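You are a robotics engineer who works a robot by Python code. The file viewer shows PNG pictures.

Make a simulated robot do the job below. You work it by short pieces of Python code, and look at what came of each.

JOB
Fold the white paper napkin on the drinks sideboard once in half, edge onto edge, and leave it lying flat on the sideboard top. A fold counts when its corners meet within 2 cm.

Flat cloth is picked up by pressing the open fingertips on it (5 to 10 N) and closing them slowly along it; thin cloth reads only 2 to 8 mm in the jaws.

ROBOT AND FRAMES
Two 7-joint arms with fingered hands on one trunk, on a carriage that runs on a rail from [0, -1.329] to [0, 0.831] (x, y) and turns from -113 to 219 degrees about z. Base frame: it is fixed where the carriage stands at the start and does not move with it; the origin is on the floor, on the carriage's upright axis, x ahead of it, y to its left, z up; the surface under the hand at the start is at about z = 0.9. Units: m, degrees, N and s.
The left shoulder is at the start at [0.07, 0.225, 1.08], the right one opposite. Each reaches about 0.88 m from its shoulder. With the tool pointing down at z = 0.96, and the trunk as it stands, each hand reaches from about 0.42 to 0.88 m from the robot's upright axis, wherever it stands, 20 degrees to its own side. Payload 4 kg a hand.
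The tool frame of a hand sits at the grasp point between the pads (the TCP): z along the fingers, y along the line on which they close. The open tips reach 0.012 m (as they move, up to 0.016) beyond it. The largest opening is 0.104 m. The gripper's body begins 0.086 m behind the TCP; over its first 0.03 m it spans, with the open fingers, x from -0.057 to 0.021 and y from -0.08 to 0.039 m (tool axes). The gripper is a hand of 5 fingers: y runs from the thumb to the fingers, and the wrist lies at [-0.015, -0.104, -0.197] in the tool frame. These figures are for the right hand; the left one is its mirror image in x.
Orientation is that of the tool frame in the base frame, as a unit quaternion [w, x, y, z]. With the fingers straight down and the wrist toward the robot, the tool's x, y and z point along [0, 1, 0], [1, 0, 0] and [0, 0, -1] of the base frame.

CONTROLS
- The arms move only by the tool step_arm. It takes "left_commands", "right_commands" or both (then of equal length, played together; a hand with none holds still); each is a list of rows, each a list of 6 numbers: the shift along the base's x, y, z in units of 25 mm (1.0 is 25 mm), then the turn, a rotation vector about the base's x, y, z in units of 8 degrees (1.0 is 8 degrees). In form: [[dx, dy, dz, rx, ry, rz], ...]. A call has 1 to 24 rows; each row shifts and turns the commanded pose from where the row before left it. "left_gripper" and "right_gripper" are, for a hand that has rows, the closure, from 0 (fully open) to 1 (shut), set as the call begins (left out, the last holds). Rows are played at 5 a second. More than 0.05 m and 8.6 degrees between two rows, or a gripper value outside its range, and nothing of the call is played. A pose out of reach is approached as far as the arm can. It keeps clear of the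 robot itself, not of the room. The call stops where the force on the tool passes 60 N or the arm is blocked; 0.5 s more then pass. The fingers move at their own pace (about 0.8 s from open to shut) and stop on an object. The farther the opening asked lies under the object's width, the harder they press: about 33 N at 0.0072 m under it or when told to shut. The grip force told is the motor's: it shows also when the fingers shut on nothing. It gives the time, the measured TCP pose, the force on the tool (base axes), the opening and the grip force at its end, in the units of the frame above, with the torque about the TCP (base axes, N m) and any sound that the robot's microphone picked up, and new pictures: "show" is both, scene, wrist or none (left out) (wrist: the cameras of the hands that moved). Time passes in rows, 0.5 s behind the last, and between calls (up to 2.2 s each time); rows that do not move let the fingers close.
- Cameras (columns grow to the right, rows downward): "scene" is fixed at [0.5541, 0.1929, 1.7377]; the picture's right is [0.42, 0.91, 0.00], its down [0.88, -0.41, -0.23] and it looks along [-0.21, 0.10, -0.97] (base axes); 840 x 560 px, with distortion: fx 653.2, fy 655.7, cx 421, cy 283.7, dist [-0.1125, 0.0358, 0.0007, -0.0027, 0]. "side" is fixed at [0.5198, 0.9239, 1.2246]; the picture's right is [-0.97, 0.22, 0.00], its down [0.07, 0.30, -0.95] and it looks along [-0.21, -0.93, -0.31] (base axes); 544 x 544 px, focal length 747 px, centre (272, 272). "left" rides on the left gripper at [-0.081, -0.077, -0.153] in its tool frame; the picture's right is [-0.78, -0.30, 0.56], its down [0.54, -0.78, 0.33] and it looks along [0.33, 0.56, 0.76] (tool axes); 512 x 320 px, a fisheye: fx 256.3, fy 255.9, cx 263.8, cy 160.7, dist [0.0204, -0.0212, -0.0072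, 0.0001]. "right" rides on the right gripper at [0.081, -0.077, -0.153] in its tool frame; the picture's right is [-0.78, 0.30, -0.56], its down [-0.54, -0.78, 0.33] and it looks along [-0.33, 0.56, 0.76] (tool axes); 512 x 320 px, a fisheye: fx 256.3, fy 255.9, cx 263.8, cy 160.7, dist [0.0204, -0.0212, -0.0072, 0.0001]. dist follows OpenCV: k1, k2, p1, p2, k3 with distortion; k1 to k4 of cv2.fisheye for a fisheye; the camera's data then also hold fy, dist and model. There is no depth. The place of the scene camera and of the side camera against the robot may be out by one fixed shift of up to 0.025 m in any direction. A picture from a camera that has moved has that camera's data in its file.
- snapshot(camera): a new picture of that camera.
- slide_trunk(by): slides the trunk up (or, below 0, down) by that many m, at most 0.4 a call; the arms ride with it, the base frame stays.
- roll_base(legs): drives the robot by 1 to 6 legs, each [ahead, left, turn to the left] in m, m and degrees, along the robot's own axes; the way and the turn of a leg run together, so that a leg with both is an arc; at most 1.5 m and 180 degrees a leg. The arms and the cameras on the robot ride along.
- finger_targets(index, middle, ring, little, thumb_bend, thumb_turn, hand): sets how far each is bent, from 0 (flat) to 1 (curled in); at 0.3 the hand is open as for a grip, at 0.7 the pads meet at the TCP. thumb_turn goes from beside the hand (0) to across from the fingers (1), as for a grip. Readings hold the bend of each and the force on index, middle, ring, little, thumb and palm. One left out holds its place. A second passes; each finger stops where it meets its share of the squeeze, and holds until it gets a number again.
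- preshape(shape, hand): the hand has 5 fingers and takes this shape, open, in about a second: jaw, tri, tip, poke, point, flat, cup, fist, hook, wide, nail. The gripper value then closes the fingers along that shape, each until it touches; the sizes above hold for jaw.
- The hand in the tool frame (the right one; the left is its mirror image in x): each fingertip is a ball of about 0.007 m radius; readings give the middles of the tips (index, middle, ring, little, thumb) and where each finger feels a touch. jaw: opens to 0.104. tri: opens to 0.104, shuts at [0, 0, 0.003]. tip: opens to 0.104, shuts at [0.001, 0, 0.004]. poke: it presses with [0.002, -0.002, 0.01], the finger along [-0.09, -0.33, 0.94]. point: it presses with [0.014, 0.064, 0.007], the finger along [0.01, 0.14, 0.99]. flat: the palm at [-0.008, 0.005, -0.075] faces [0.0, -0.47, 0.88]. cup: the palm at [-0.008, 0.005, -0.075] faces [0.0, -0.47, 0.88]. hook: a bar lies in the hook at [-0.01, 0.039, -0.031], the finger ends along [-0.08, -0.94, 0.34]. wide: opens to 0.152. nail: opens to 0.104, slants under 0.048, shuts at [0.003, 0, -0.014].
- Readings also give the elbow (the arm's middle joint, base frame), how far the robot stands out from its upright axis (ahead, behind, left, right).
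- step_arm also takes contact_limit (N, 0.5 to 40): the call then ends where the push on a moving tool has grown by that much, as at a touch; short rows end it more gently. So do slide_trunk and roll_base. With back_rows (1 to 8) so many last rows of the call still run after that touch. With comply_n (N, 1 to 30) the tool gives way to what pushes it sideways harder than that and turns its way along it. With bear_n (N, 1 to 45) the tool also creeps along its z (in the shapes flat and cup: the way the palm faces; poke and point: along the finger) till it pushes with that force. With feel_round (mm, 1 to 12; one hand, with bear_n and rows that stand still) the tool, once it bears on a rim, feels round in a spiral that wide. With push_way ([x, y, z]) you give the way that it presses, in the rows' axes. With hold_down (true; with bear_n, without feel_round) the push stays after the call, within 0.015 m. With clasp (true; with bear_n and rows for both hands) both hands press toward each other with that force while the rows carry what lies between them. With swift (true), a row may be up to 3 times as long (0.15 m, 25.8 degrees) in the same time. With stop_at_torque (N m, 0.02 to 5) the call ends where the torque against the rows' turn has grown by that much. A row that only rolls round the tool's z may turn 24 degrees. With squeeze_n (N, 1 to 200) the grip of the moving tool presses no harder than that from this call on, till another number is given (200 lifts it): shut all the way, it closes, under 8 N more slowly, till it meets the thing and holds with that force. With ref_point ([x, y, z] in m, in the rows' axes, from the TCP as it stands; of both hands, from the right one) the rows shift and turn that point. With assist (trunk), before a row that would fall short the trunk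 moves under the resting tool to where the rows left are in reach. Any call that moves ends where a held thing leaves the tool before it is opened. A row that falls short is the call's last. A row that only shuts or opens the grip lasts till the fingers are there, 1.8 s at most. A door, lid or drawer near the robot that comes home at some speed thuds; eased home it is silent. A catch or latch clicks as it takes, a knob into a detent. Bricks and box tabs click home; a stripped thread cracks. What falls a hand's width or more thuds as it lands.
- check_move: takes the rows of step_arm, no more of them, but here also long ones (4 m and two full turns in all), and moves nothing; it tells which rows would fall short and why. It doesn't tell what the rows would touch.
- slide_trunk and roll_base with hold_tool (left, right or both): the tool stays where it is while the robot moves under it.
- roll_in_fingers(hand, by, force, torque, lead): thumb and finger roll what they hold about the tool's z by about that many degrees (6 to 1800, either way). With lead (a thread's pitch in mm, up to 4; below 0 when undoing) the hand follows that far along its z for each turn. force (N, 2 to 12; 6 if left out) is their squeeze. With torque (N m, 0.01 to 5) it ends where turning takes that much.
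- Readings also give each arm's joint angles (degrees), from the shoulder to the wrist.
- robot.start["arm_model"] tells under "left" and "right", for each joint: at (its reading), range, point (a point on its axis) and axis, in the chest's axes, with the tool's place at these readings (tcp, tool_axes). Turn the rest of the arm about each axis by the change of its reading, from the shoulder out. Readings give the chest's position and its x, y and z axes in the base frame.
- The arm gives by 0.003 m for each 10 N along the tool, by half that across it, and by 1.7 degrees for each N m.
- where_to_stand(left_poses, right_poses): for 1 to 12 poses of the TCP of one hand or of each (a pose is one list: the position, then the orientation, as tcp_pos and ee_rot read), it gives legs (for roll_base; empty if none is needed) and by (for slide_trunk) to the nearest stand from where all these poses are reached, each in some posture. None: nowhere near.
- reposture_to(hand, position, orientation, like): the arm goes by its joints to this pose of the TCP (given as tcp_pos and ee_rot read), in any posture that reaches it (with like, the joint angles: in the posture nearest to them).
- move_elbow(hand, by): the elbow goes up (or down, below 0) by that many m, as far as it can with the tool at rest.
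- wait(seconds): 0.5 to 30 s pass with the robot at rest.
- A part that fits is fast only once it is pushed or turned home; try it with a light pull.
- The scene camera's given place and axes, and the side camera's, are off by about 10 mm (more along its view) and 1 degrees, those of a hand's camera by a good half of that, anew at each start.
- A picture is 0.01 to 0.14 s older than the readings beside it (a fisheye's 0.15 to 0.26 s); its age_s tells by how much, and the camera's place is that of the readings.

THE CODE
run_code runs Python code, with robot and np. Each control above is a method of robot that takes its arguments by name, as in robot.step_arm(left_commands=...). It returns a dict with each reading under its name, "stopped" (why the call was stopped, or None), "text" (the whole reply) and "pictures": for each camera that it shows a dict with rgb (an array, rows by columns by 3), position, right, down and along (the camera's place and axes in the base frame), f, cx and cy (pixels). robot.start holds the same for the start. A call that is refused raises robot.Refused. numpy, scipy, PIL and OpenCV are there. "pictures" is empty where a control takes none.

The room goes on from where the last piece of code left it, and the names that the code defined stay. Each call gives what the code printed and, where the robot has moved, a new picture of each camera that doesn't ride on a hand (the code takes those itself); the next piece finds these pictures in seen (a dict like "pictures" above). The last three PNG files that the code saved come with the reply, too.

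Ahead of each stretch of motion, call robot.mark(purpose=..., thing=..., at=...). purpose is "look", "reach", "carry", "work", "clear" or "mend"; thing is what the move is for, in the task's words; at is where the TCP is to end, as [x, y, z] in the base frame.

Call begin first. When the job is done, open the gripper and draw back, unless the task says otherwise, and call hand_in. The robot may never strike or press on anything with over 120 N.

Request:
begin()

```text
The code runs in /workdir/runs/start0.
time: 0.0
left_tcp_pos: [0.4132, 0.4857, 1.1297]
left_ee_rot: [0.0, 0.707, 0.708, 0.0]
left_contact_force: [-0.4, 0.6, 0.6]
left_torque: [0.02, 0.03, -0.01]
left_gripper_width: 0.1034
left_finger_force: 0.1
left_shape: jaw
left_bend: [0.3, 0.3, 0.3, 0.3, 0.3, 0.97]
left_finger forces: [0.0, 0.0, 0.0, 0.0, 0.0, 0.1]
left_fingertips: [[-0.0057, 0.0575, 0.0032], [0.0106, 0.0592, 0.0042], [0.0288, 0.0597, 0.0], [0.043, 0.0569, -0.019], [-0.0006, -0.0594, 0.0018]]
left_joint angles: [7.1, 92.3, 37.5, 103.6, 93.8, -96.9, 15.1]
left_elbow: [0.0822, 0.5671, 1.1103]
right_tcp_pos: [0.5212, 0.0089, 1.138]
right_ee_rot: [-0.001, 0.707, 0.707, 0.0]
right_contact_force: [-0.1, 0.5, -0.2]
right_torque: [0.0, 0.01, 0.03]
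right_gripper_width: 0.1038
right_finger_force: 0.0
right_shape: jaw
right_bend: [0.3, 0.3, 0.3, 0.3, 0.3, 0.97]
right_finger forces: [0.0, 0.0, 0.0, 0.0, 0.0, 0.0]
right_fingertips: [[0.0058, 0.0578, 0.0027], [-0.0112, 0.0583, 0.0044], [-0.0272, 0.0587, 0.0001], [-0.0432, 0.0572, -0.018], [-0.0006, -0.0586, 0.0021]]
right_joint angles: [117.5, 17.0, -78.9, 93.4, -98.6, 98.7, -105.2]
right_elbow: [0.3589, -0.3069, 1.2336]
trunk travel left (down, up): [-0.575, 0.365]
robot x, y, heading: [-0.0001, 0.0, 0.3]
stands out: [0.596, 0.228, 1.051, 1.549]
chest position: [-0.0001, -0.0003, 1.0796]
chest axes: [[1.0, 0.0, 0.0], [0.0, 1.0, 0.0], [0.0, 0.0, 1.0]]
at 0 s; pictures: scene, side
```

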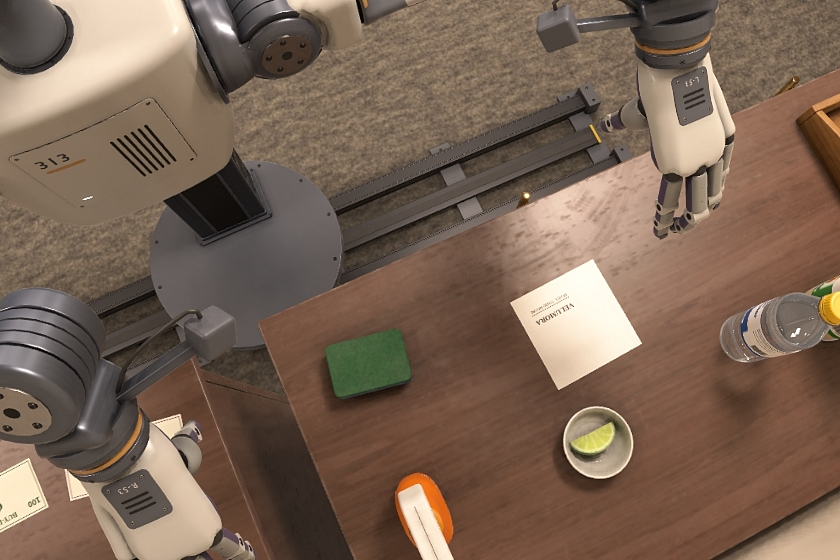

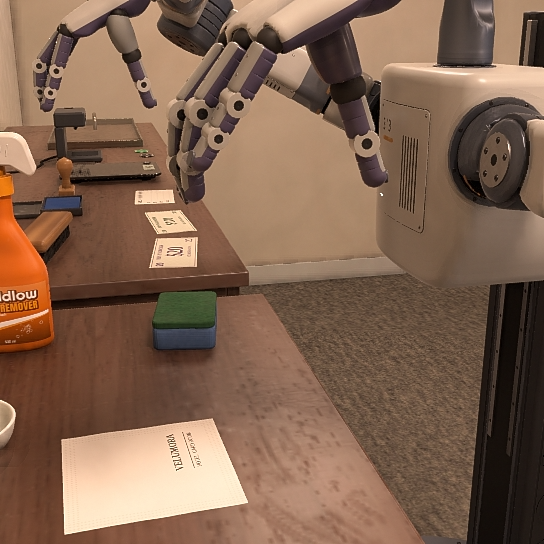

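```python
import numpy as np, cv2
from PIL import Image
st=robot.start
print(st.keys())
for k,v in st['pictures'].items():
    print(k,{a:(b if a!='rgb' else b.shape) for a,b in v.items()})
print(st['arm_model'])
print(st['text'])
P=st['pictures']
im=P['scene']['rgb']; Image.fromarray(im[220:420,480:680]).resize((1000,1000),Image.BICUBIC).save('a.png')
im=P['side']['rgb']; Image.fromarray(im[380:544,30:290]).resize((1300,820),Image.BICUBIC).save('b.png')
```

```text
dict_keys(['stopped', 'text', 'time', 'left_tcp_pos', 'left_ee_rot', 'left_contact_force', 'left_torque', 'left_gripper_width', 'left_finger_force', 'left_shape', 'left_bend', 'left_finger forces', 'left_fingertips', 'left_joint angles', 'left_elbow', 'right_tcp_pos', 'right_ee_rot', 'right_contact_force', 'right_torque', 'right_gripper_width', 'right_finger_force', 'right_shape', 'right_bend', 'right_finger forces', 'right_fingertips', 'right_joint angles', 'right_elbow', 'trunk travel left (down, up)', 'robot x, y, heading', 'stands out', 'chest position', 'chest axes', 'pictures', 'arm_model'])
scene {'position': array([0.5541, 0.1929, 1.7377]), 'right': array([0.4241, 0.9056, 0.    ]), 'down': array([ 0.8809, -0.4125, -0.2321]), 'along': array([-0.2102,  0.0984, -0.9727]), 'f': 653.2, 'cx': 421.0, 'cy': 283.7, 'fy': 655.7, 'dist': array([-0.1125,  0.0358,  0.0007, -0.0027,  0.    ]), 'model': 'radial', 'age_s': 0.042, 'rgb': (560, 840, 3)}
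right {'position': array([0.4445, 0.092 , 1.2897]), 'right': array([ 0.2983, -0.776 ,  0.5556]), 'down': array([-0.7765, -0.5359, -0.3315]), 'along': array([ 0.5549, -0.3325, -0.7625]), 'f': 256.3, 'cx': 263.8, 'cy': 160.7, 'fy': 255.9, 'dist': array([ 0.0204, -0.0212, -0.0072,  0.0001]), 'model': 'fisheye', 'age_s': 0.181, 'rgb': (320, 512, 3)}
left {'position': array([0.3365, 0.4028, 1.2837]), 'right': array([-0.2964, -0.7756, -0.5573]), 'down': array([-0.7758,  0.5359, -0.3331]), 'along': array([ 0.557 ,  0.3336, -0.7605]), 'f': 256.3, 'cx': 263.8, 'cy': 160.7, 'fy': 255.9, 'dist': array([ 0.0204, -0.0212, -0.0072,  0.0001]), 'model': 'fisheye', 'age_s': 0.175, 'rgb': (320, 512, 3)}
side {'position': array([0.5198, 0.9239, 1.2246]), 'right': array([-0.9748,  0.2231,  0.    ]), 'down': array([ 0.0689,  0.3011, -0.9511]), 'along': array([-0.2122, -0.9271, -0.3088]), 'f': 747.3, 'cx': 272.0, 'cy': 272.0, 'age_s': 0.08, 'rgb': (544, 544, 3)}
{'left': {'at': [7.15, 92.34, 37.47, 103.6, 93.8, -96.88, 15.09], 'range': [[-66.0, 170.0], [-23.0, 147.0], [-147.0, 147.0], [2.0, 144.0], [-164.0, 164.0], [-115.0, 115.0], [-172.0, 172.0]], 'point': [[0.07, 0.155, 0.0], [0.07, 0.225, 0.0], [0.0695, 0.3269, 0.0041], [0.0825, 0.5642, 0.0278], [0.1567, 0.557, 0.1008], [0.3075, 0.5006, 0.2471], [0.3407, 0.5006, 0.2032]], 'axis': [[0.0, -1.0, 0.0], [0.9922, 0.0, 0.1244], [0.0051, -0.9992, -0.0405], [0.7023, 0.0324, -0.7112], [-0.6931, 0.2591, -0.6726], [-0.2086, -0.9653, -0.1568], [-0.6019, 0.0003, 0.7986]], 'slides': [False, False, False, False, False, False, False], 'tcp': [0.412, 0.4856, 0.0499], 'tool_axes': [[0.0008, 1.0, 0.0002], [1.0, -0.0008, 0.0001], [0.0001, 0.0002, -1.0]]}, 'right': {'at': [117.52, 17.05, -78.93, 93.37, -98.64, 98.66, -105.24], 'range': [[-66.0, 170.0], [-23.0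, 147.0], [-147.0, 147.0], [2.0, 144.0], [-164.0, 164.0], [-115.0, 115.0], [-172.0, 172.0]], 'point': [[0.07, -0.155, 0.0], [0.07, -0.225, 0.0], [0.1565, -0.2549, 0.0451], [0.3616, -0.3059, 0.1563], [0.3906, -0.213, 0.1938], [0.4159, -0.0054, 0.254], [0.449, -0.0054, 0.2101]], 'axis': [[0.0, -1.0, 0.0], [0.462, 0.0, -0.8869], [0.8479, -0.2932, 0.4417], [-0.5034, -0.1836, 0.8443], [0.1163, 0.9539, 0.2767], [-0.7709, 0.2624, -0.5804], [0.6017, 0.0006, -0.7988]], 'slides': [False, False, False, False, False, False, False], 'tcp': [0.5203, 0.0097, 0.0567], 'tool_axes': [[-0.0007, 1.0, 0.0002], [1.0, 0.0007, -0.0002], [-0.0002, 0.0002, -1.0]]}}
time: 0.0
left_tcp_pos: [0.4132, 0.4857, 1.1297]
left_ee_rot: [0.0, 0.707, 0.708, 0.0]
left_contact_force: [-0.4, 0.6, 0.6]
left_torque: [0.02, 0.03, -0.01]
left_gripper_width: 0.1034
left_finger_force: 0.1
left_shape: jaw
left_bend: [0.3, 0.3, 0.3, 0.3, 0.3, 0.97]
left_finger forces: [0.0, 0.0, 0.0, 0.0, 0.0, 0.1]
left_fingertips: [[-0.0057, 0.0575, 0.0032], [0.0106, 0.0592, 0.0042], [0.0288, 0.0597, 0.0], [0.043, 0.0569, -0.019], [-0.0006, -0.0594, 0.0018]]
left_joint angles: [7.1, 92.3, 37.5, 103.6, 93.8, -96.9, 15.1]
left_elbow: [0.0822, 0.5671, 1.1103]
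right_tcp_pos: [0.5212, 0.0089, 1.138]
right_ee_rot: [-0.001, 0.707, 0.707, 0.0]
right_contact_force: [-0.1, 0.5, -0.2]
right_torque: [0.0, 0.01, 0.03]
right_gripper_width: 0.1038
right_finger_force: 0.0
right_shape: jaw
right_bend: [0.3, 0.3, 0.3, 0.3, 0.3, 0.97]
right_finger forces: [0.0, 0.0, 0.0, 0.0, 0.0, 0.0]
right_fingertips: [[0.0058, 0.0578, 0.0027], [-0.0112, 0.0583, 0.0044], [-0.0272, 0.0587, 0.0001], [-0.0432, 0.0572, -0.018], [-0.0006, -0.0586, 0.0021]]
right_joint angles: [117.5, 17.0, -78.9, 93.4, -98.6, 98.7, -105.2]
right_elbow: [0.3589, -0.3069, 1.2336]
trunk travel left (down, up): [-0.575, 0.365]
robot x, y, heading: [-0.0001, 0.0, 0.3]
stands out: [0.596, 0.228, 1.051, 1.549]
chest position: [-0.0001, -0.0003, 1.0796]
chest axes: [[1.0, 0.0, 0.0], [0.0, 1.0, 0.0], [0.0, 0.0, 1.0]]
at 0 s; pictures: a.png, b.png
```

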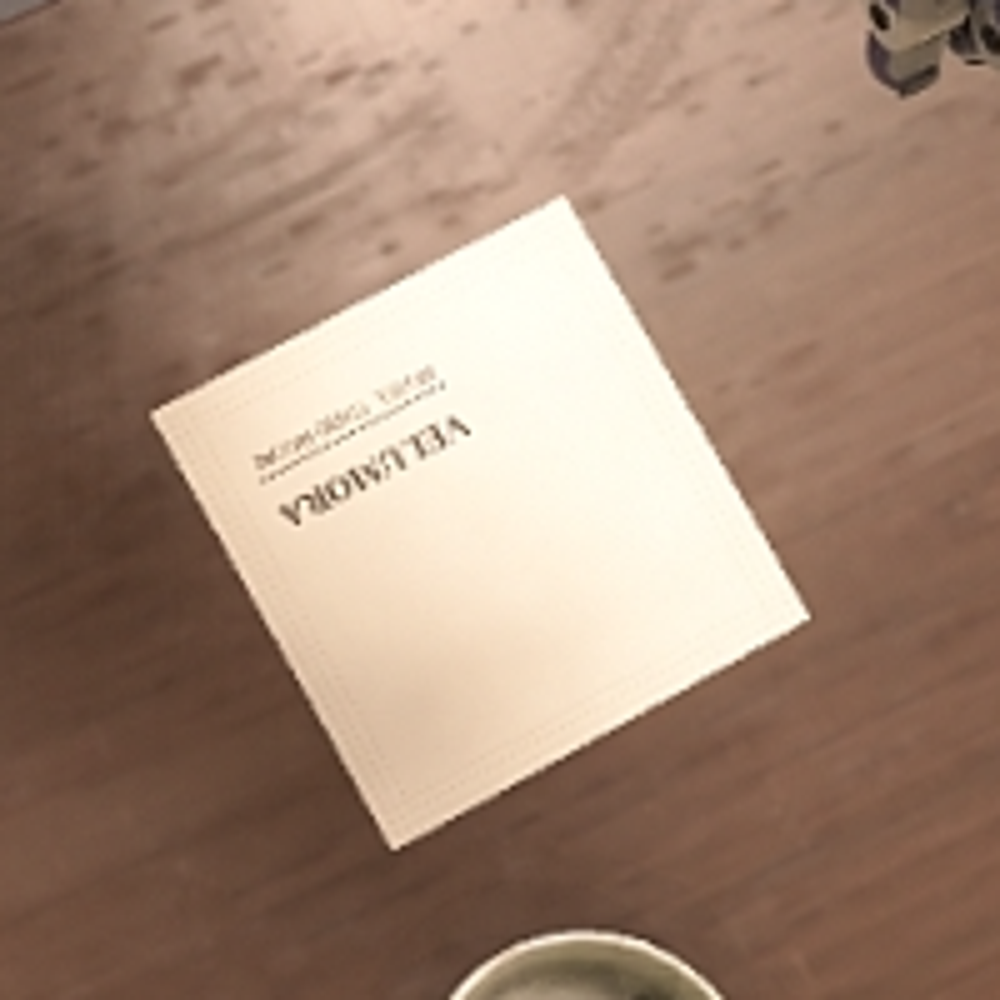

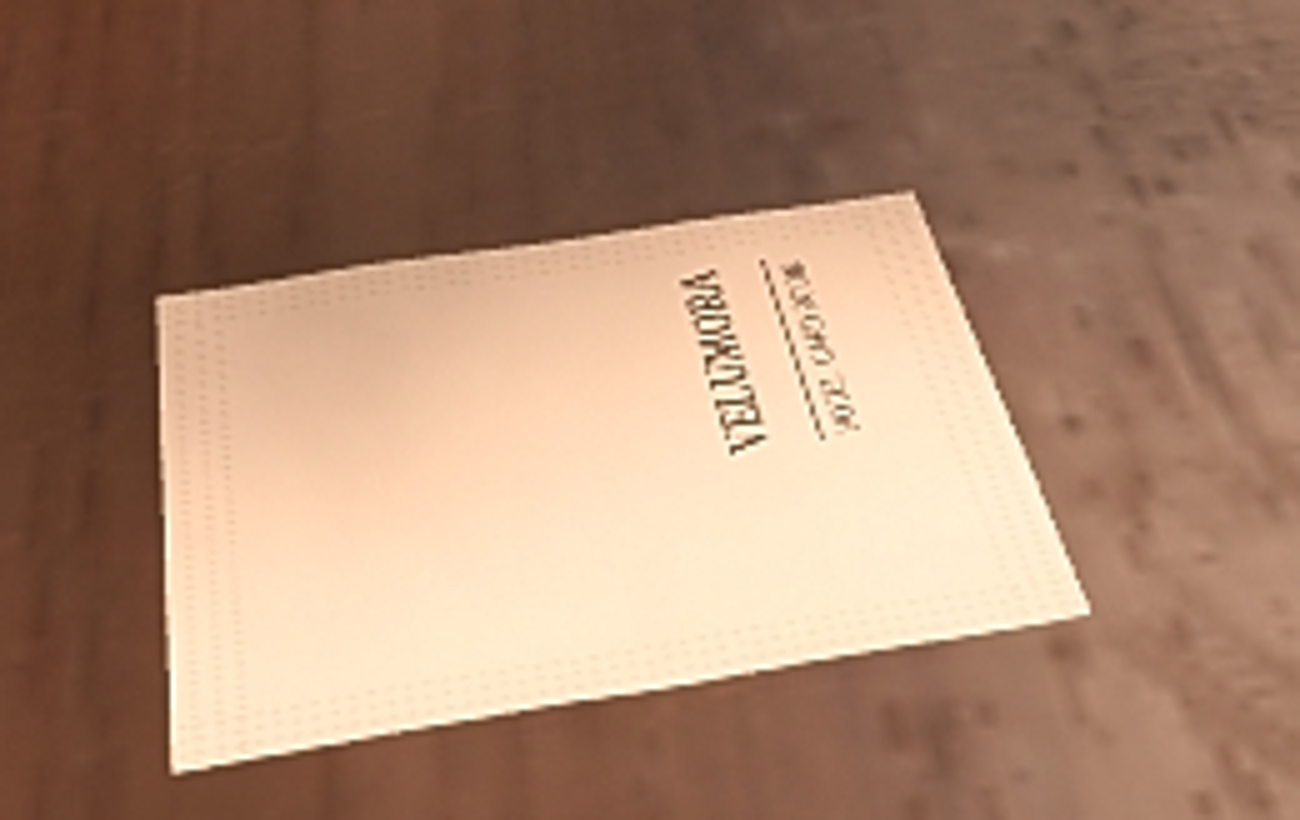

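```python
def ray(c,u,v):
    K=np.array([[c['f'],0,c['cx']],[0,c.get('fy',c['f']),c['cy']],[0,0,1.]])
    p=np.array([[[u,v]]],float)
    if c.get('model')=='fisheye': q=cv2.fisheye.undistortPoints(p,K,np.array(c['dist']))[0,0]
    elif 'dist' in c: q=cv2.undistortPoints(p,K,np.array(c['dist']))[0,0]
    else: q=np.array([(u-c['cx'])/c['f'],(v-c['cy'])/c['f']])
    d=q[0]*np.array(c['right'])+q[1]*np.array(c['down'])+np.array(c['along'])
    return np.array(c['position']),d/np.linalg.norm(d)
def onz(c,u,v,z):
    o,d=ray(c,u,v); return o+d*(z-o[2])/d[2]
def proj(c,X):
    X=np.atleast_2d(np.array(X,float))-c['position']
    Y=np.stack([X@c['right'],X@c['down'],X@c['along']],1)
    K=np.array([[c['f'],0,c['cx']],[0,c.get('fy',c['f']),c['cy']],[0,0,1.]])
    if c.get('model')=='fisheye': return cv2.fisheye.projectPoints(Y[None],np.zeros(3),np.zeros(3),K,np.array(c['dist']))[0][0]
    return cv2.projectPoints(Y,np.zeros(3),np.zeros(3),K,np.array(c.get('dist',np.zeros(5))))[0][:,0]
def tri(rs):
    A=np.zeros((3,3));b=np.zeros(3)
    for o,d in rs:
        M=np.eye(3)-np.outer(d,d);A+=M;b+=M@o
    X=np.linalg.solve(A,b)
    return X,[np.linalg.norm(np.cross(X-o,d)) for o,d in rs]
sc=[(480+(x+.5)/5-.5,220+(y+.5)/5-.5) for x,y in [(150,412),(563,195),(811,617),(392,851)]]
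sd=[(30+(x+.5)/5-.5,380+(y+.5)/5-.5) for x,y in [(914,190),(1091,612),(172,774),(156,297)]]
for a,b in zip(sc,sd):
    print(tri([ray(P['scene'],*a),ray(P['side'],*b)]), onz(P['scene'],*a,.9), onz(P['side'],*b,.9))
Image.fromarray(P['left']['rgb']).resize((1024,640),Image.BICUBIC).save('a.png')
Image.fromarray(P['right']['rgb']).resize((1024,640),Image.BICUBIC).save('b.png')
```

```text
(array([0.44539843, 0.36946066, 0.91533295]), [np.float64(0.0013232084704819683), np.float64(0.0013232084704820973)]) [0.44472876 0.37263592 0.9       ] [0.44028902 0.34169912 0.9       ]
(array([0.44010609, 0.49449784, 0.91752776]), [np.float64(0.0016474963252538352), np.float64(0.0016474963252539807)]) [0.43936346 0.50072357 0.9       ] [0.43376851 0.4697193  0.9       ]
(array([0.56372258, 0.49988011, 0.9160836 ]), [np.float64(0.003923662233991109), np.float64(0.0039236622339911)]) [0.56790245 0.50620821 0.9       ] [0.56187444 0.47773886 0.9       ]
(array([0.56991503, 0.37430128, 0.9141248 ]), [np.float64(0.0032419814163911907), np.float64(0.003241981416391197)]) [0.57347764 0.3776506  0.9       ] [0.56879578 0.34930388 0.9       ]
at 0 s; pictures: a.png, b.png
```

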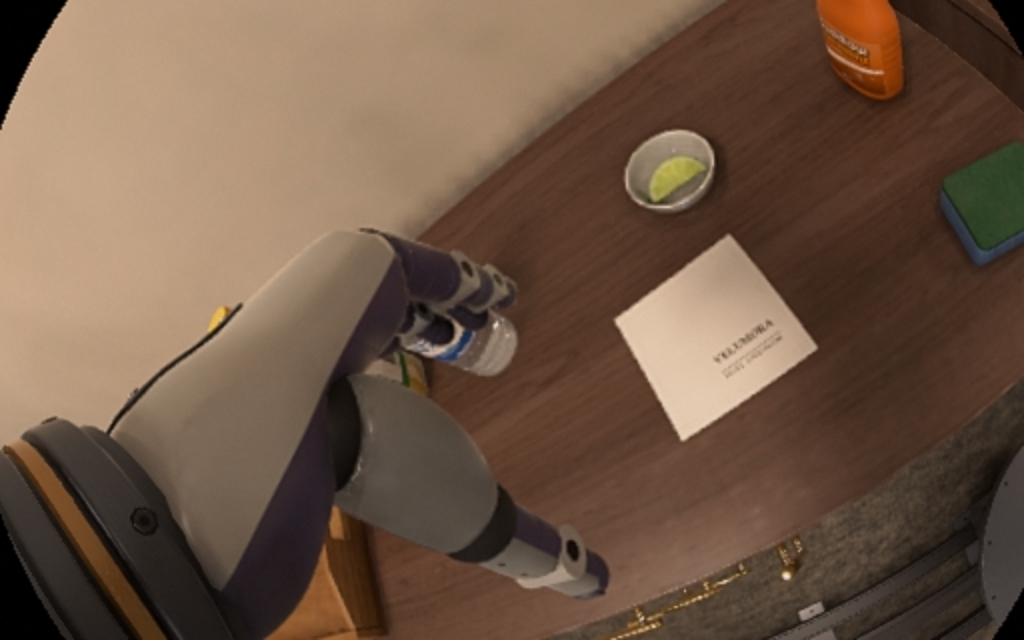

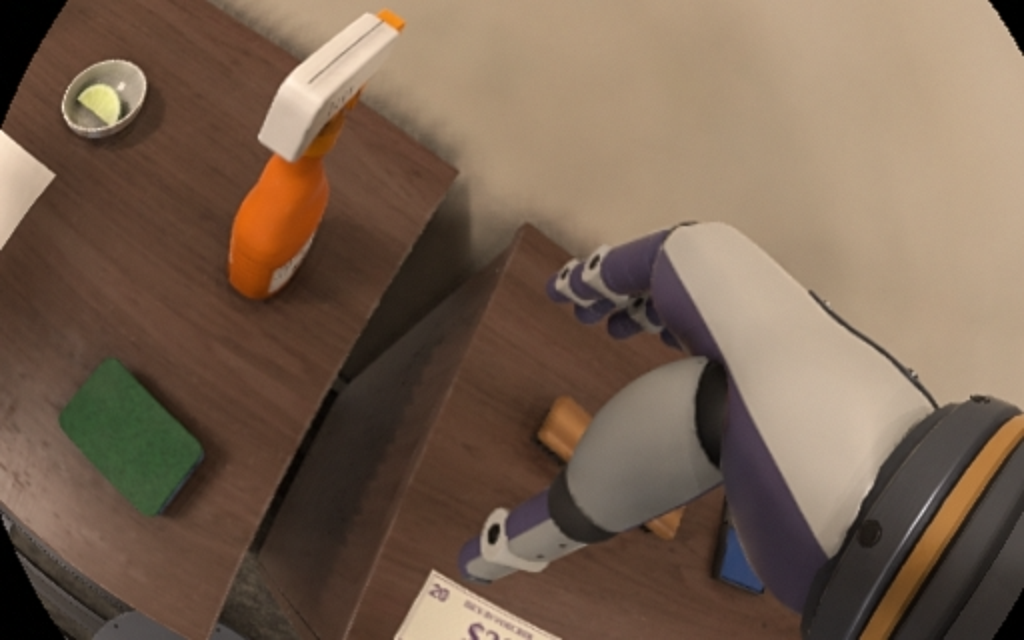

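```python
def corners(c,seed,thr=None,show=None):
    im=c['rgb'].astype(float)
    g=im[...,2]
    return g
# subpixel edge fit
from scipy.ndimage import map_coordinates
def refine(c,pts,ch=1,w=4):
    g=c['rgb'][...,ch].astype(float)
    pts=np.array(pts,float); planes=[]
    for i in range(4):
        a,b=pts[i],pts[(i+1)%4]; t=(b-a)/np.linalg.norm(b-a); n=np.array([-t[1],t[0]])
        ds=[]
        for s in np.linspace(.1,.9,30):
            p=a+s*(b-a); k=np.arange(-w,w+.01,.1)
            v=map_coordinates(g,[p[1]+k*n[1],p[0]+k*n[0]],order=1)
            m=(v[:8].mean()+v[-8:].mean())/2
            j=np.argmin(abs(v-m)); q=p+k[j]*n
            ds.append(ray(c,*q)[1])
        planes.append(np.linalg.svd(np.array(ds))[2][-1])
    out=[]
    for i in range(4):
        d=np.cross(planes[i-1],planes[i]); d/=np.linalg.norm(d)
        if d@c['along']<0:d=-d
        out.append((np.array(c['position']),d))
    return out
lf=[(x/2-.25,y/2-.25) for x,y in [(817,348),(683,441),(614,320),(729,234)]]
R={'scene':refine(P['scene'],sc),'side':refine(P['side'],sd),'left':refine(P['left'],lf)}
np.set_printoptions(precision=4,suppress=True)
for z in (.89,.9,.91,.92):
  for k in R:
    X=np.array([o+d*(z-o[2])/d[2] for o,d in R[k]])
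    print(z,k,X[:,:2].ravel(),np.linalg.norm(X-np.roll(X,-1,0),axis=1))
for i in range(4):
    print(tri([R['left'][i],R['scene'][i]])[0],tri([R['left'][i],R['side'][i]])[0])
print(tri([R['left'][3],ray(P['right'],27.5,87.5)]))
S=P['scene']
print('bowl',onz(S,598,442,.945),onz(S,598,406,.945),'sponge',onz(S,402,330,.945),onz(S,411,378,.945),onz(S,326,347,.945))
print('bottle',onz(S,745,337,.915),onz(S,831,306,1.13),'spray',onz(S,425,505,.95), 'edge',onz(S,259,321,.915),onz(S,600,178,.915),onz(S,800,108,.95))
print('fingers L',proj(S,[[.4132+.0575,.4857-.0057,1.1265],[.4132-.0594,.4857-.0006,1.128]]),proj(P['side'],[[.4132+.0575,.4857-.0057,1.1265],[.4132-.0594,.4857-.0006,1.128]]))
```

```text
0.89 scene [0.4436 0.3745 0.438  0.5045 0.5681 0.5098 0.5738 0.38  ] [0.1301 0.1303 0.13   0.1303]
0.89 side [0.4383 0.324  0.4309 0.4561 0.5633 0.4634 0.5704 0.331 ] [0.1324 0.1325 0.1326 0.1323]
0.89 left [0.4499 0.3589 0.4428 0.4884 0.5726 0.4955 0.5808 0.3656] [0.1297 0.13   0.1301 0.1311]
0.9 scene [0.4449 0.3723 0.4394 0.5008 0.568  0.5061 0.5735 0.3778] [0.1286 0.1287 0.1285 0.1287]
0.9 side [0.4407 0.3419 0.4336 0.4701 0.562  0.4772 0.5689 0.3487] [0.1284 0.1286 0.1286 0.1283]
0.9 left [0.4471 0.36   0.4401 0.4862 0.5666 0.4931 0.5746 0.3666] [0.1264 0.1267 0.1268 0.1277]
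0.91 scene [0.4462 0.3702 0.4407 0.4971 0.5678 0.5023 0.5733 0.3755] [0.1271 0.1272 0.1269 0.1272]
0.91 side [0.4431 0.3598 0.4363 0.4841 0.5607 0.4909 0.5673 0.3664] [0.1245 0.1246 0.1247 0.1244]
0.91 left [0.4442 0.3611 0.4374 0.484  0.5607 0.4908 0.5684 0.3675] [0.1231 0.1234 0.1235 0.1244]
0.92 scene [0.4475 0.368  0.4421 0.4934 0.5676 0.4986 0.5731 0.3733] [0.1255 0.1256 0.1254 0.1257]
0.92 side [0.4456 0.3778 0.4389 0.4981 0.5594 0.5047 0.5658 0.3842] [0.1205 0.1207 0.1207 0.1204]
0.92 left [0.4413 0.3622 0.4347 0.4818 0.5547 0.4884 0.5622 0.3685] [0.1198 0.1201 0.1202 0.1211]
[0.4447 0.3652 0.9175] [0.4436 0.3613 0.9109]
[0.4392 0.4896 0.913 ] [0.4368 0.4841 0.9102]
[0.5665 0.4981 0.9045] [0.5607 0.4908 0.9099]
[0.5712 0.3714 0.9099] [0.5675 0.3677 0.9109]
(array([0.5765, 0.3667, 0.8989]), [np.float64(0.0010703466866498407), np.float64(0.0010703466866498151)])
bowl [0.6486 0.383  0.945 ] [0.6109 0.403  0.945 ] sponge [0.4256 0.2273 0.945 ] [0.4834 0.2127 0.945 ] [0.4053 0.1344 0.945 ]
bottle [0.6211 0.6306 0.915 ] [0.6163 0.6146 1.13  ] spray [0.6241 0.1655 0.95  ] edge [0.3325 0.067  0.915 ] [0.3462 0.5604 0.915 ] [0.381  0.8589 0.95  ]
fingers L [[646.2746 233.3359]
 [594.7853 132.6128]] [[187.4445 199.7268]
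 [373.2316 190.1478]]
at 0 s; pictures: none, as the robot has not moved
```

```python
from scipy.spatial.transform import Rotation as Rot
def q2R(q): return Rot.from_quat([q[1],q[2],q[3],q[0]])
DOWN=Rot.from_matrix(np.array([[0,1,0],[1,0,0],[0,0,-1.]]).T)
def ori(yaw,tilt=0,roll=0): return Rot.from_euler('z',yaw,degrees=True)*Rot.from_euler('y',-tilt,degrees=True)*Rot.from_euler('x',roll,degrees=True)*DOWN
def rows_from(p,Rr,way):
    out=[];p=np.array(p,float)
    for q,Q in way:
        out.append(list((np.array(q)-p)/.025)+list(np.degrees((Q*Rr.inv()).as_rotvec())/8)); p=np.array(q,float);Rr=Q
    return [[float(x) for x in r] for r in out]
def line(p,Rr,q,Q,n,ease=True):
    p=np.array(p,float);q=np.array(q,float);rv=(Q*Rr.inv()).as_rotvec()
    ts=np.arange(1,n+1)/n
    if ease: ts=.5*ts+.5*(1-np.cos(np.pi*ts))/2
    return [(p+(q-p)*t,Rot.from_rotvec(rv*t)*Rr) for t in ts]
last=st
def pose(h='left'): return np.array(last[h+'_tcp_pos']),q2R(last[h+'_ee_rot'])
def rep(r,h='left'):
    global last; last=r
    print('t',r['time'],'stopped',r['stopped'])
    for k in ['tcp_pos','ee_rot','contact_force','torque','gripper_width','finger_force','bend','finger forces','fingertips','joint angles']:
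        print(' ',k,r.get(h+'_'+k))
p,Rr=pose()
YAW=3.2
way=[([.545,.428,.95],ori(YAW)),([.545,.428,.915],ori(YAW)),([.5,.426,.96],ori(YAW,20)),([.46,.424,.925],ori(YAW,40)),([.42,.422,.925],ori(YAW,50))]
print(robot.check_move(left_commands=rows_from(p,Rr,way))['text'])
```

```text
every row is in reach
left fingertips at the last pose, as now bent (base frame): [[0.459, 0.418, 0.968], [0.459, 0.435, 0.968], [0.456, 0.452, 0.971], [0.439, 0.466, 0.981], [0.382, 0.42, 0.879]]
at 0 s; pictures: scene, side
```

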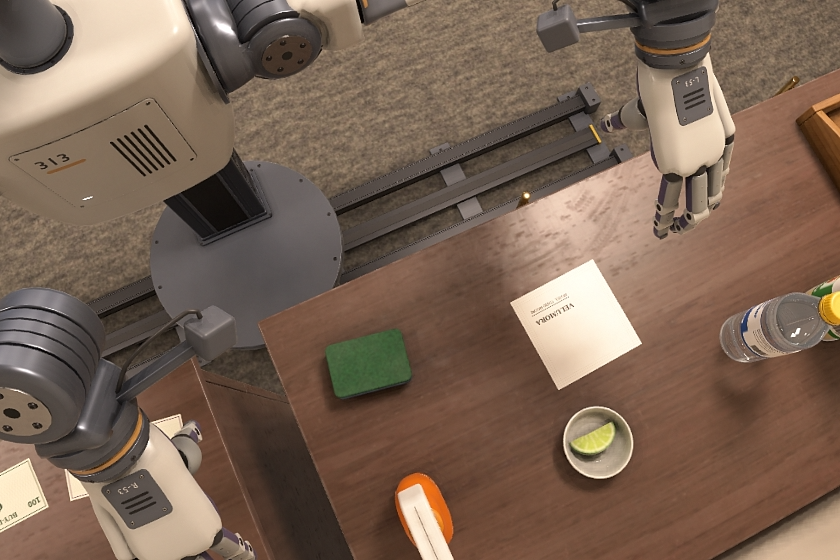

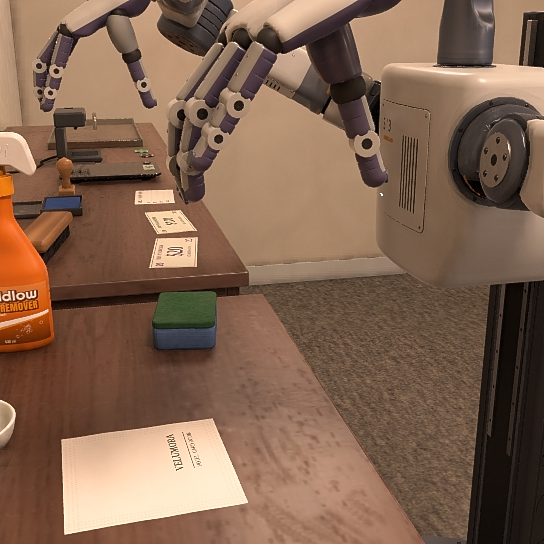

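```python
robot.mark(purpose="reach",thing="white paper napkin, middle of its far edge",at=[.542,.426,.94])
p,Rr=pose()
r=robot.step_arm(left_commands=rows_from(p,Rr,line(p,Rr,[.542,.426,.94],ori(YAW),12)),left_gripper=.72,show='both')
rep(r)
L1=robot.snapshot(camera='left')['pictures']['left']
Image.fromarray(L1['rgb']).resize((1024,640),Image.BICUBIC).save('a.png')
```

```text
t 2.9 stopped None
  tcp_pos [0.542, 0.4262, 0.9394]
  ee_rot [0.0, 0.689, 0.725, -0.002]
  contact_force [-0.2, 0.2, 0.6]
  torque [0.0, 0.02, 0.02]
  gripper_width 0.0292
  finger_force 0.1
  bend [0.59, 0.59, 0.59, 0.59, 0.58, 1.0]
  finger forces [0.0, 0.0, 0.0, 0.0, 0.0, 0.1]
  fingertips [[-0.0059, 0.0211, 0.0049], [0.011, 0.0214, 0.0047], [0.0267, 0.0226, 0.0004], [0.0419, 0.0243, -0.0124], [-0.0004, -0.0221, 0.0032]]
  joint angles [-25.6, 109.1, 22.8, 106.6, 85.2, -49.4, 35.1]
at 3 s; pictures: scene, side, a.png
```

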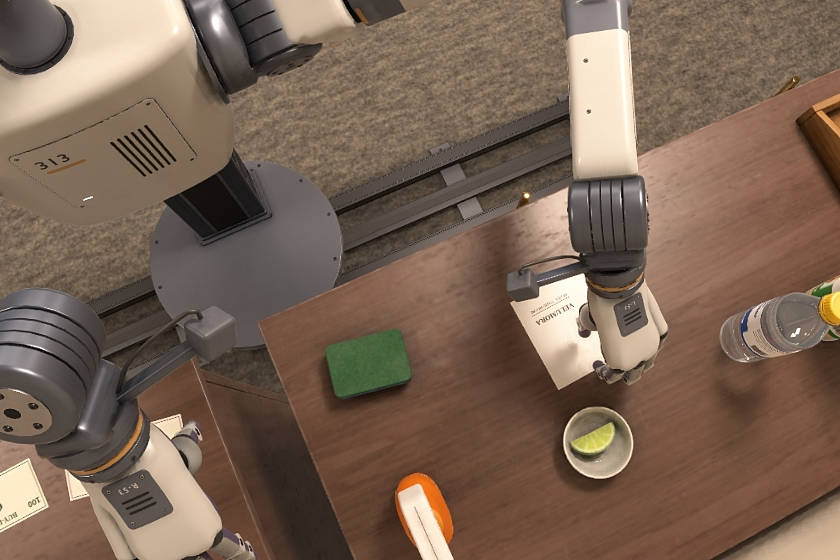

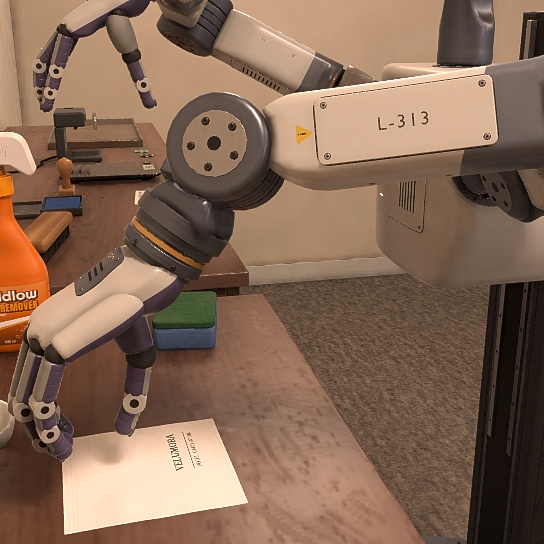

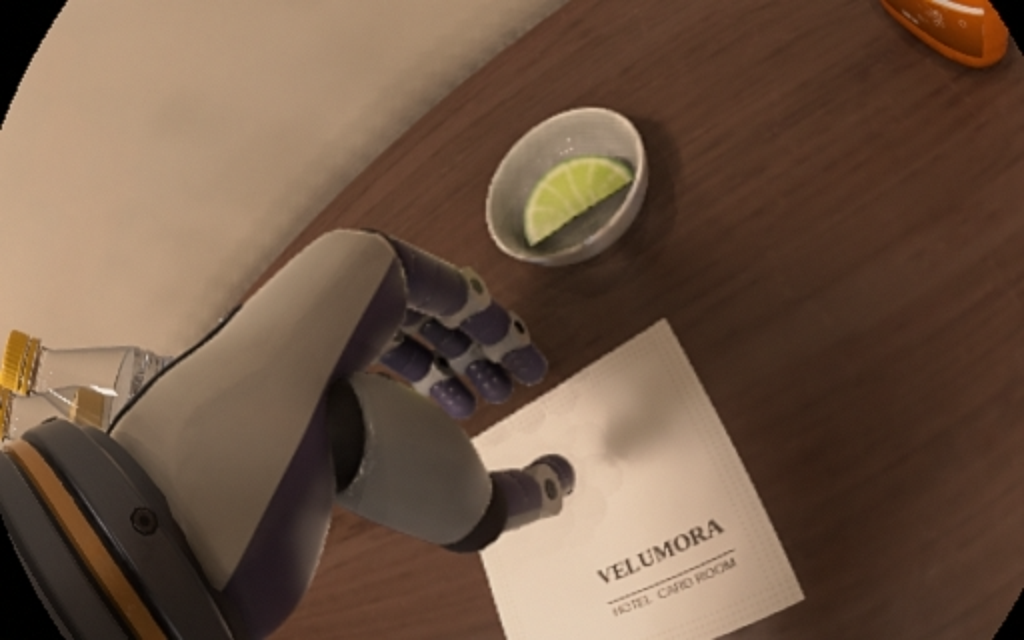

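```python
def tips(r=None,h='left'):
    r=r or last
    return np.array(r[h+'_tcp_pos'])+q2R(r[h+'_ee_rot']).apply(np.array(r[h+'_fingertips']))
T=tips();print(T)
print('proj left',proj(L1,T)*2); print('proj side',proj(seen['side'],T)); print('proj scene',proj(seen['scene'],T))
h=lambda x,y:(x/2-.25,y/2-.25)
print(tri([R['left'][3],ray(L1,*h(665,318))]),tri([R['left'][0],ray(L1,*h(804,598))]))
for z in (.9,.905,.91):
    print(z,[onz(L1,*h(*a),z) for a in [(665,318),(804,598),(475,438),(570,378)]])
im=Image.fromarray(seen['side']['rgb'][340:544,0:272]).resize((1088,816),Image.BICUBIC);a=np.array(im)
for u,v in proj(seen['side'],T): cv2.circle(a,(int((u+.5)*4),int((v-340+.5)*4)),4,(0,255,0),-1)
Image.fromarray(a).save('a.png')
a=np.array(Image.fromarray(L1['rgb'][130:320,200:420]).resize((1100,950),Image.BICUBIC))
for u,v in proj(L1,T): cv2.circle(a,(int((u-200+.5)*5),int((v-130+.5)*5)),4,(0,255,0),-1)
Image.fromarray(a).save('b.png')
```

```text
[[0.5634 0.4214 0.9345]
 [0.5628 0.4383 0.9346]
 [0.5632 0.454  0.9389]
 [0.5642 0.4693 0.9516]
 [0.5199 0.4247 0.9363]]
proj left [[524.5634 363.567 ]
 [491.693  383.9818]
 [456.1102 397.5227]
 [408.2119 404.3079]
 [545.8908 469.5945]]
proj side [[ 60.5312 446.6253]
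 [ 60.3946 458.6605]
 [ 58.3349 465.5201]
 [ 54.1764 461.4418]
 [120.9878 439.8177]]
proj scene [[590.7852 364.9322]
 [602.3737 358.6473]
 [614.3962 353.0603]
 [628.4556 347.041 ]
 [577.2538 332.1825]]
(array([0.5606, 0.3678, 0.919 ]), [np.float64(0.0020180879567252776), np.float64(0.0020180879567254554)]) (array([0.445 , 0.3617, 0.9087]), [np.float64(0.0008274523421412312), np.float64(0.0008274523421412336)])
0.9 [array([0.5683, 0.3699, 0.9   ]), array([0.4442, 0.3634, 0.9   ]), array([0.5619, 0.4774, 0.9   ]), array([0.5659, 0.4197, 0.9   ])]
0.905 [array([0.5657, 0.3691, 0.905 ]), array([0.4449, 0.3628, 0.905 ]), array([0.5595, 0.4738, 0.905 ]), array([0.5634, 0.4176, 0.905 ])]
0.91 [array([0.5631, 0.3683, 0.91  ]), array([0.4455, 0.3622, 0.91  ]), array([0.5571, 0.4702, 0.91  ]), array([0.5608, 0.4156, 0.91  ])]
at 3 s; pictures: a.png, b.png
```

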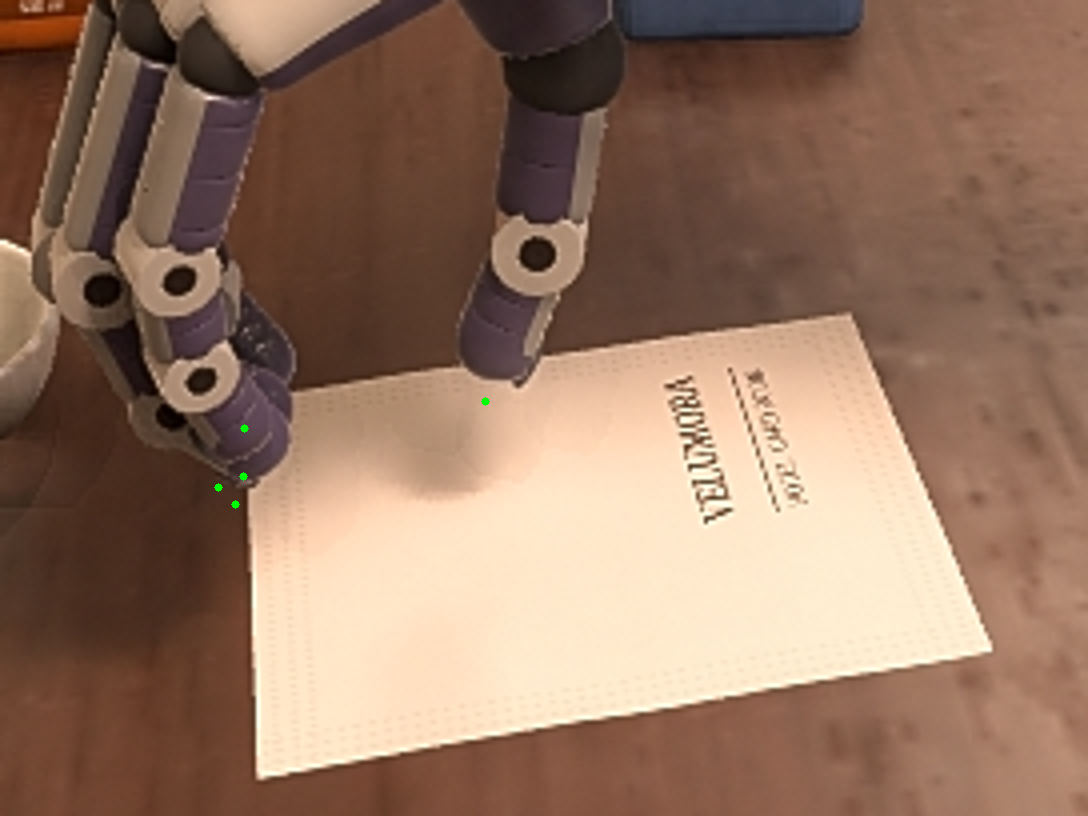

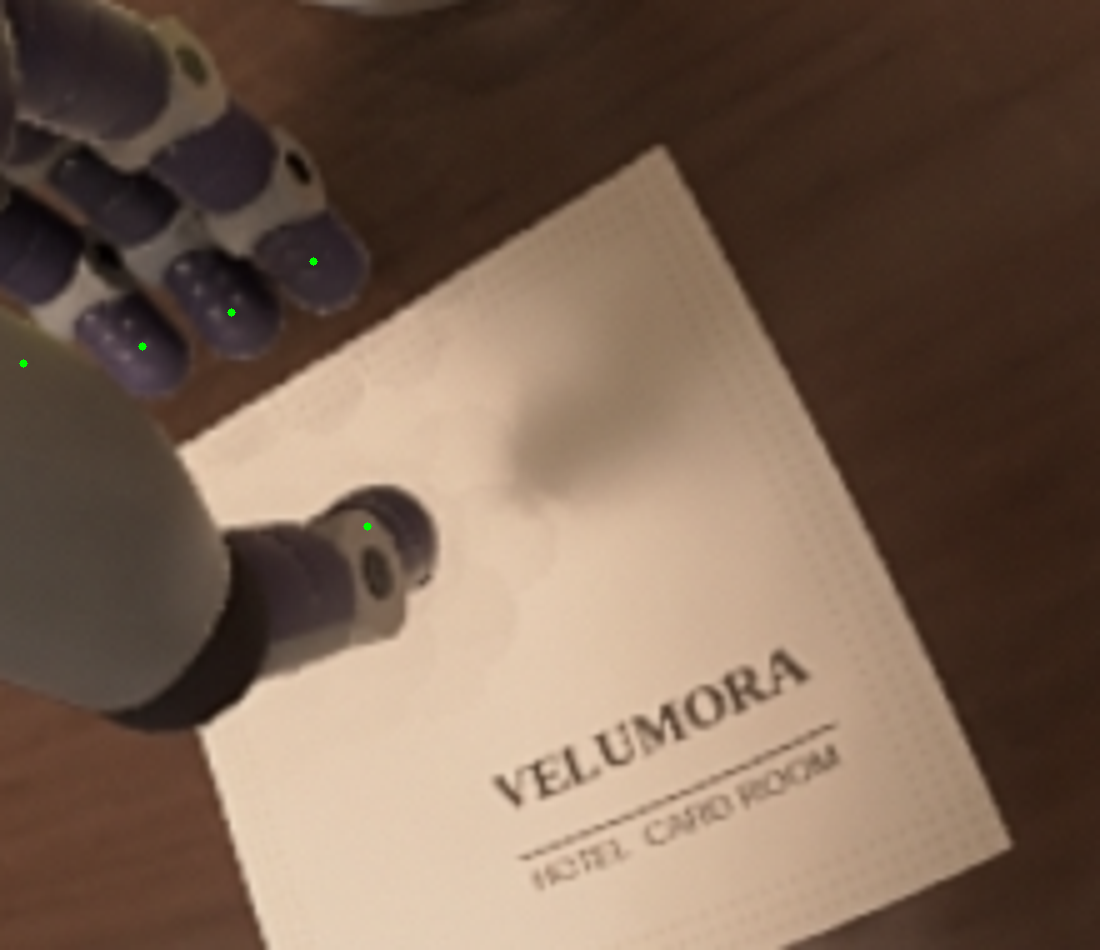

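```python
robot.mark(purpose="reach",thing="white paper napkin, middle of its far edge",at=[.543,.429,.912])
p,Rr=pose()
way=line(p,Rr,[.543,.429,.922],ori(YAW,2),4,False)
way+=line([.543,.429,.922],ori(YAW,2),[.543,.429,.902],ori(YAW,2),8,False)
r=robot.step_arm(left_commands=rows_from(p,Rr,way),left_gripper=.76,contact_limit=3)
rep(r); print(tips())
def look(side_box=(0,340,272,544),lbox=(180,110,440,320)):
    global L,SD
    L=robot.snapshot(camera='left')['pictures']['left']
    SD=robot.snapshot(camera='side')['pictures']['side']
    w,hh=lbox[2]-lbox[0],lbox[3]-lbox[1]
    Image.fromarray(L['rgb']).crop(lbox).resize((w*4,hh*4),Image.BICUBIC).save('a.png')
    w,hh=side_box[2]-side_box[0],side_box[3]-side_box[1]
    Image.fromarray(SD['rgb']).crop(side_box).resize((w*4,hh*4),Image.BICUBIC).save('b.png')
look()
```

```text
t 5.5 stopped stopped in row 10 (left hand): the force on the tool changed by as much as was asked; the commanded pose now lies on the row's line, as far along as the tool got
  tcp_pos [0.5415, 0.428, 0.9138]
  ee_rot [0.01, 0.687, 0.727, 0.014]
  contact_force [-0.5, 0.1, 0.2]
  torque [-0.03, 0.01, -0.02]
  gripper_width 0.0239
  finger_force 0.1
  bend [0.6, 0.61, 0.6, 0.6, 0.61, 1.0]
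  finger forces [0.1, 0.0, 0.0, 0.0, 0.3, 0.1]
  fingertips [[-0.0062, 0.02, 0.0035], [0.0105, 0.019, 0.0042], [0.0265, 0.0202, -0.0004], [0.0418, 0.0214, -0.011], [0.0, -0.0201, 0.0036]]
  joint angles [-27.1, 107.1, 20.9, 108.5, 78.2, -45.5, 39.3]
[[0.5619 0.423  0.911 ]
 [0.56   0.4396 0.9103]
 [0.5601 0.4556 0.915 ]
 [0.5601 0.4709 0.9257]
 [0.5216 0.4269 0.9095]]
at 5 s; pictures: scene, side, a.png, b.png
```

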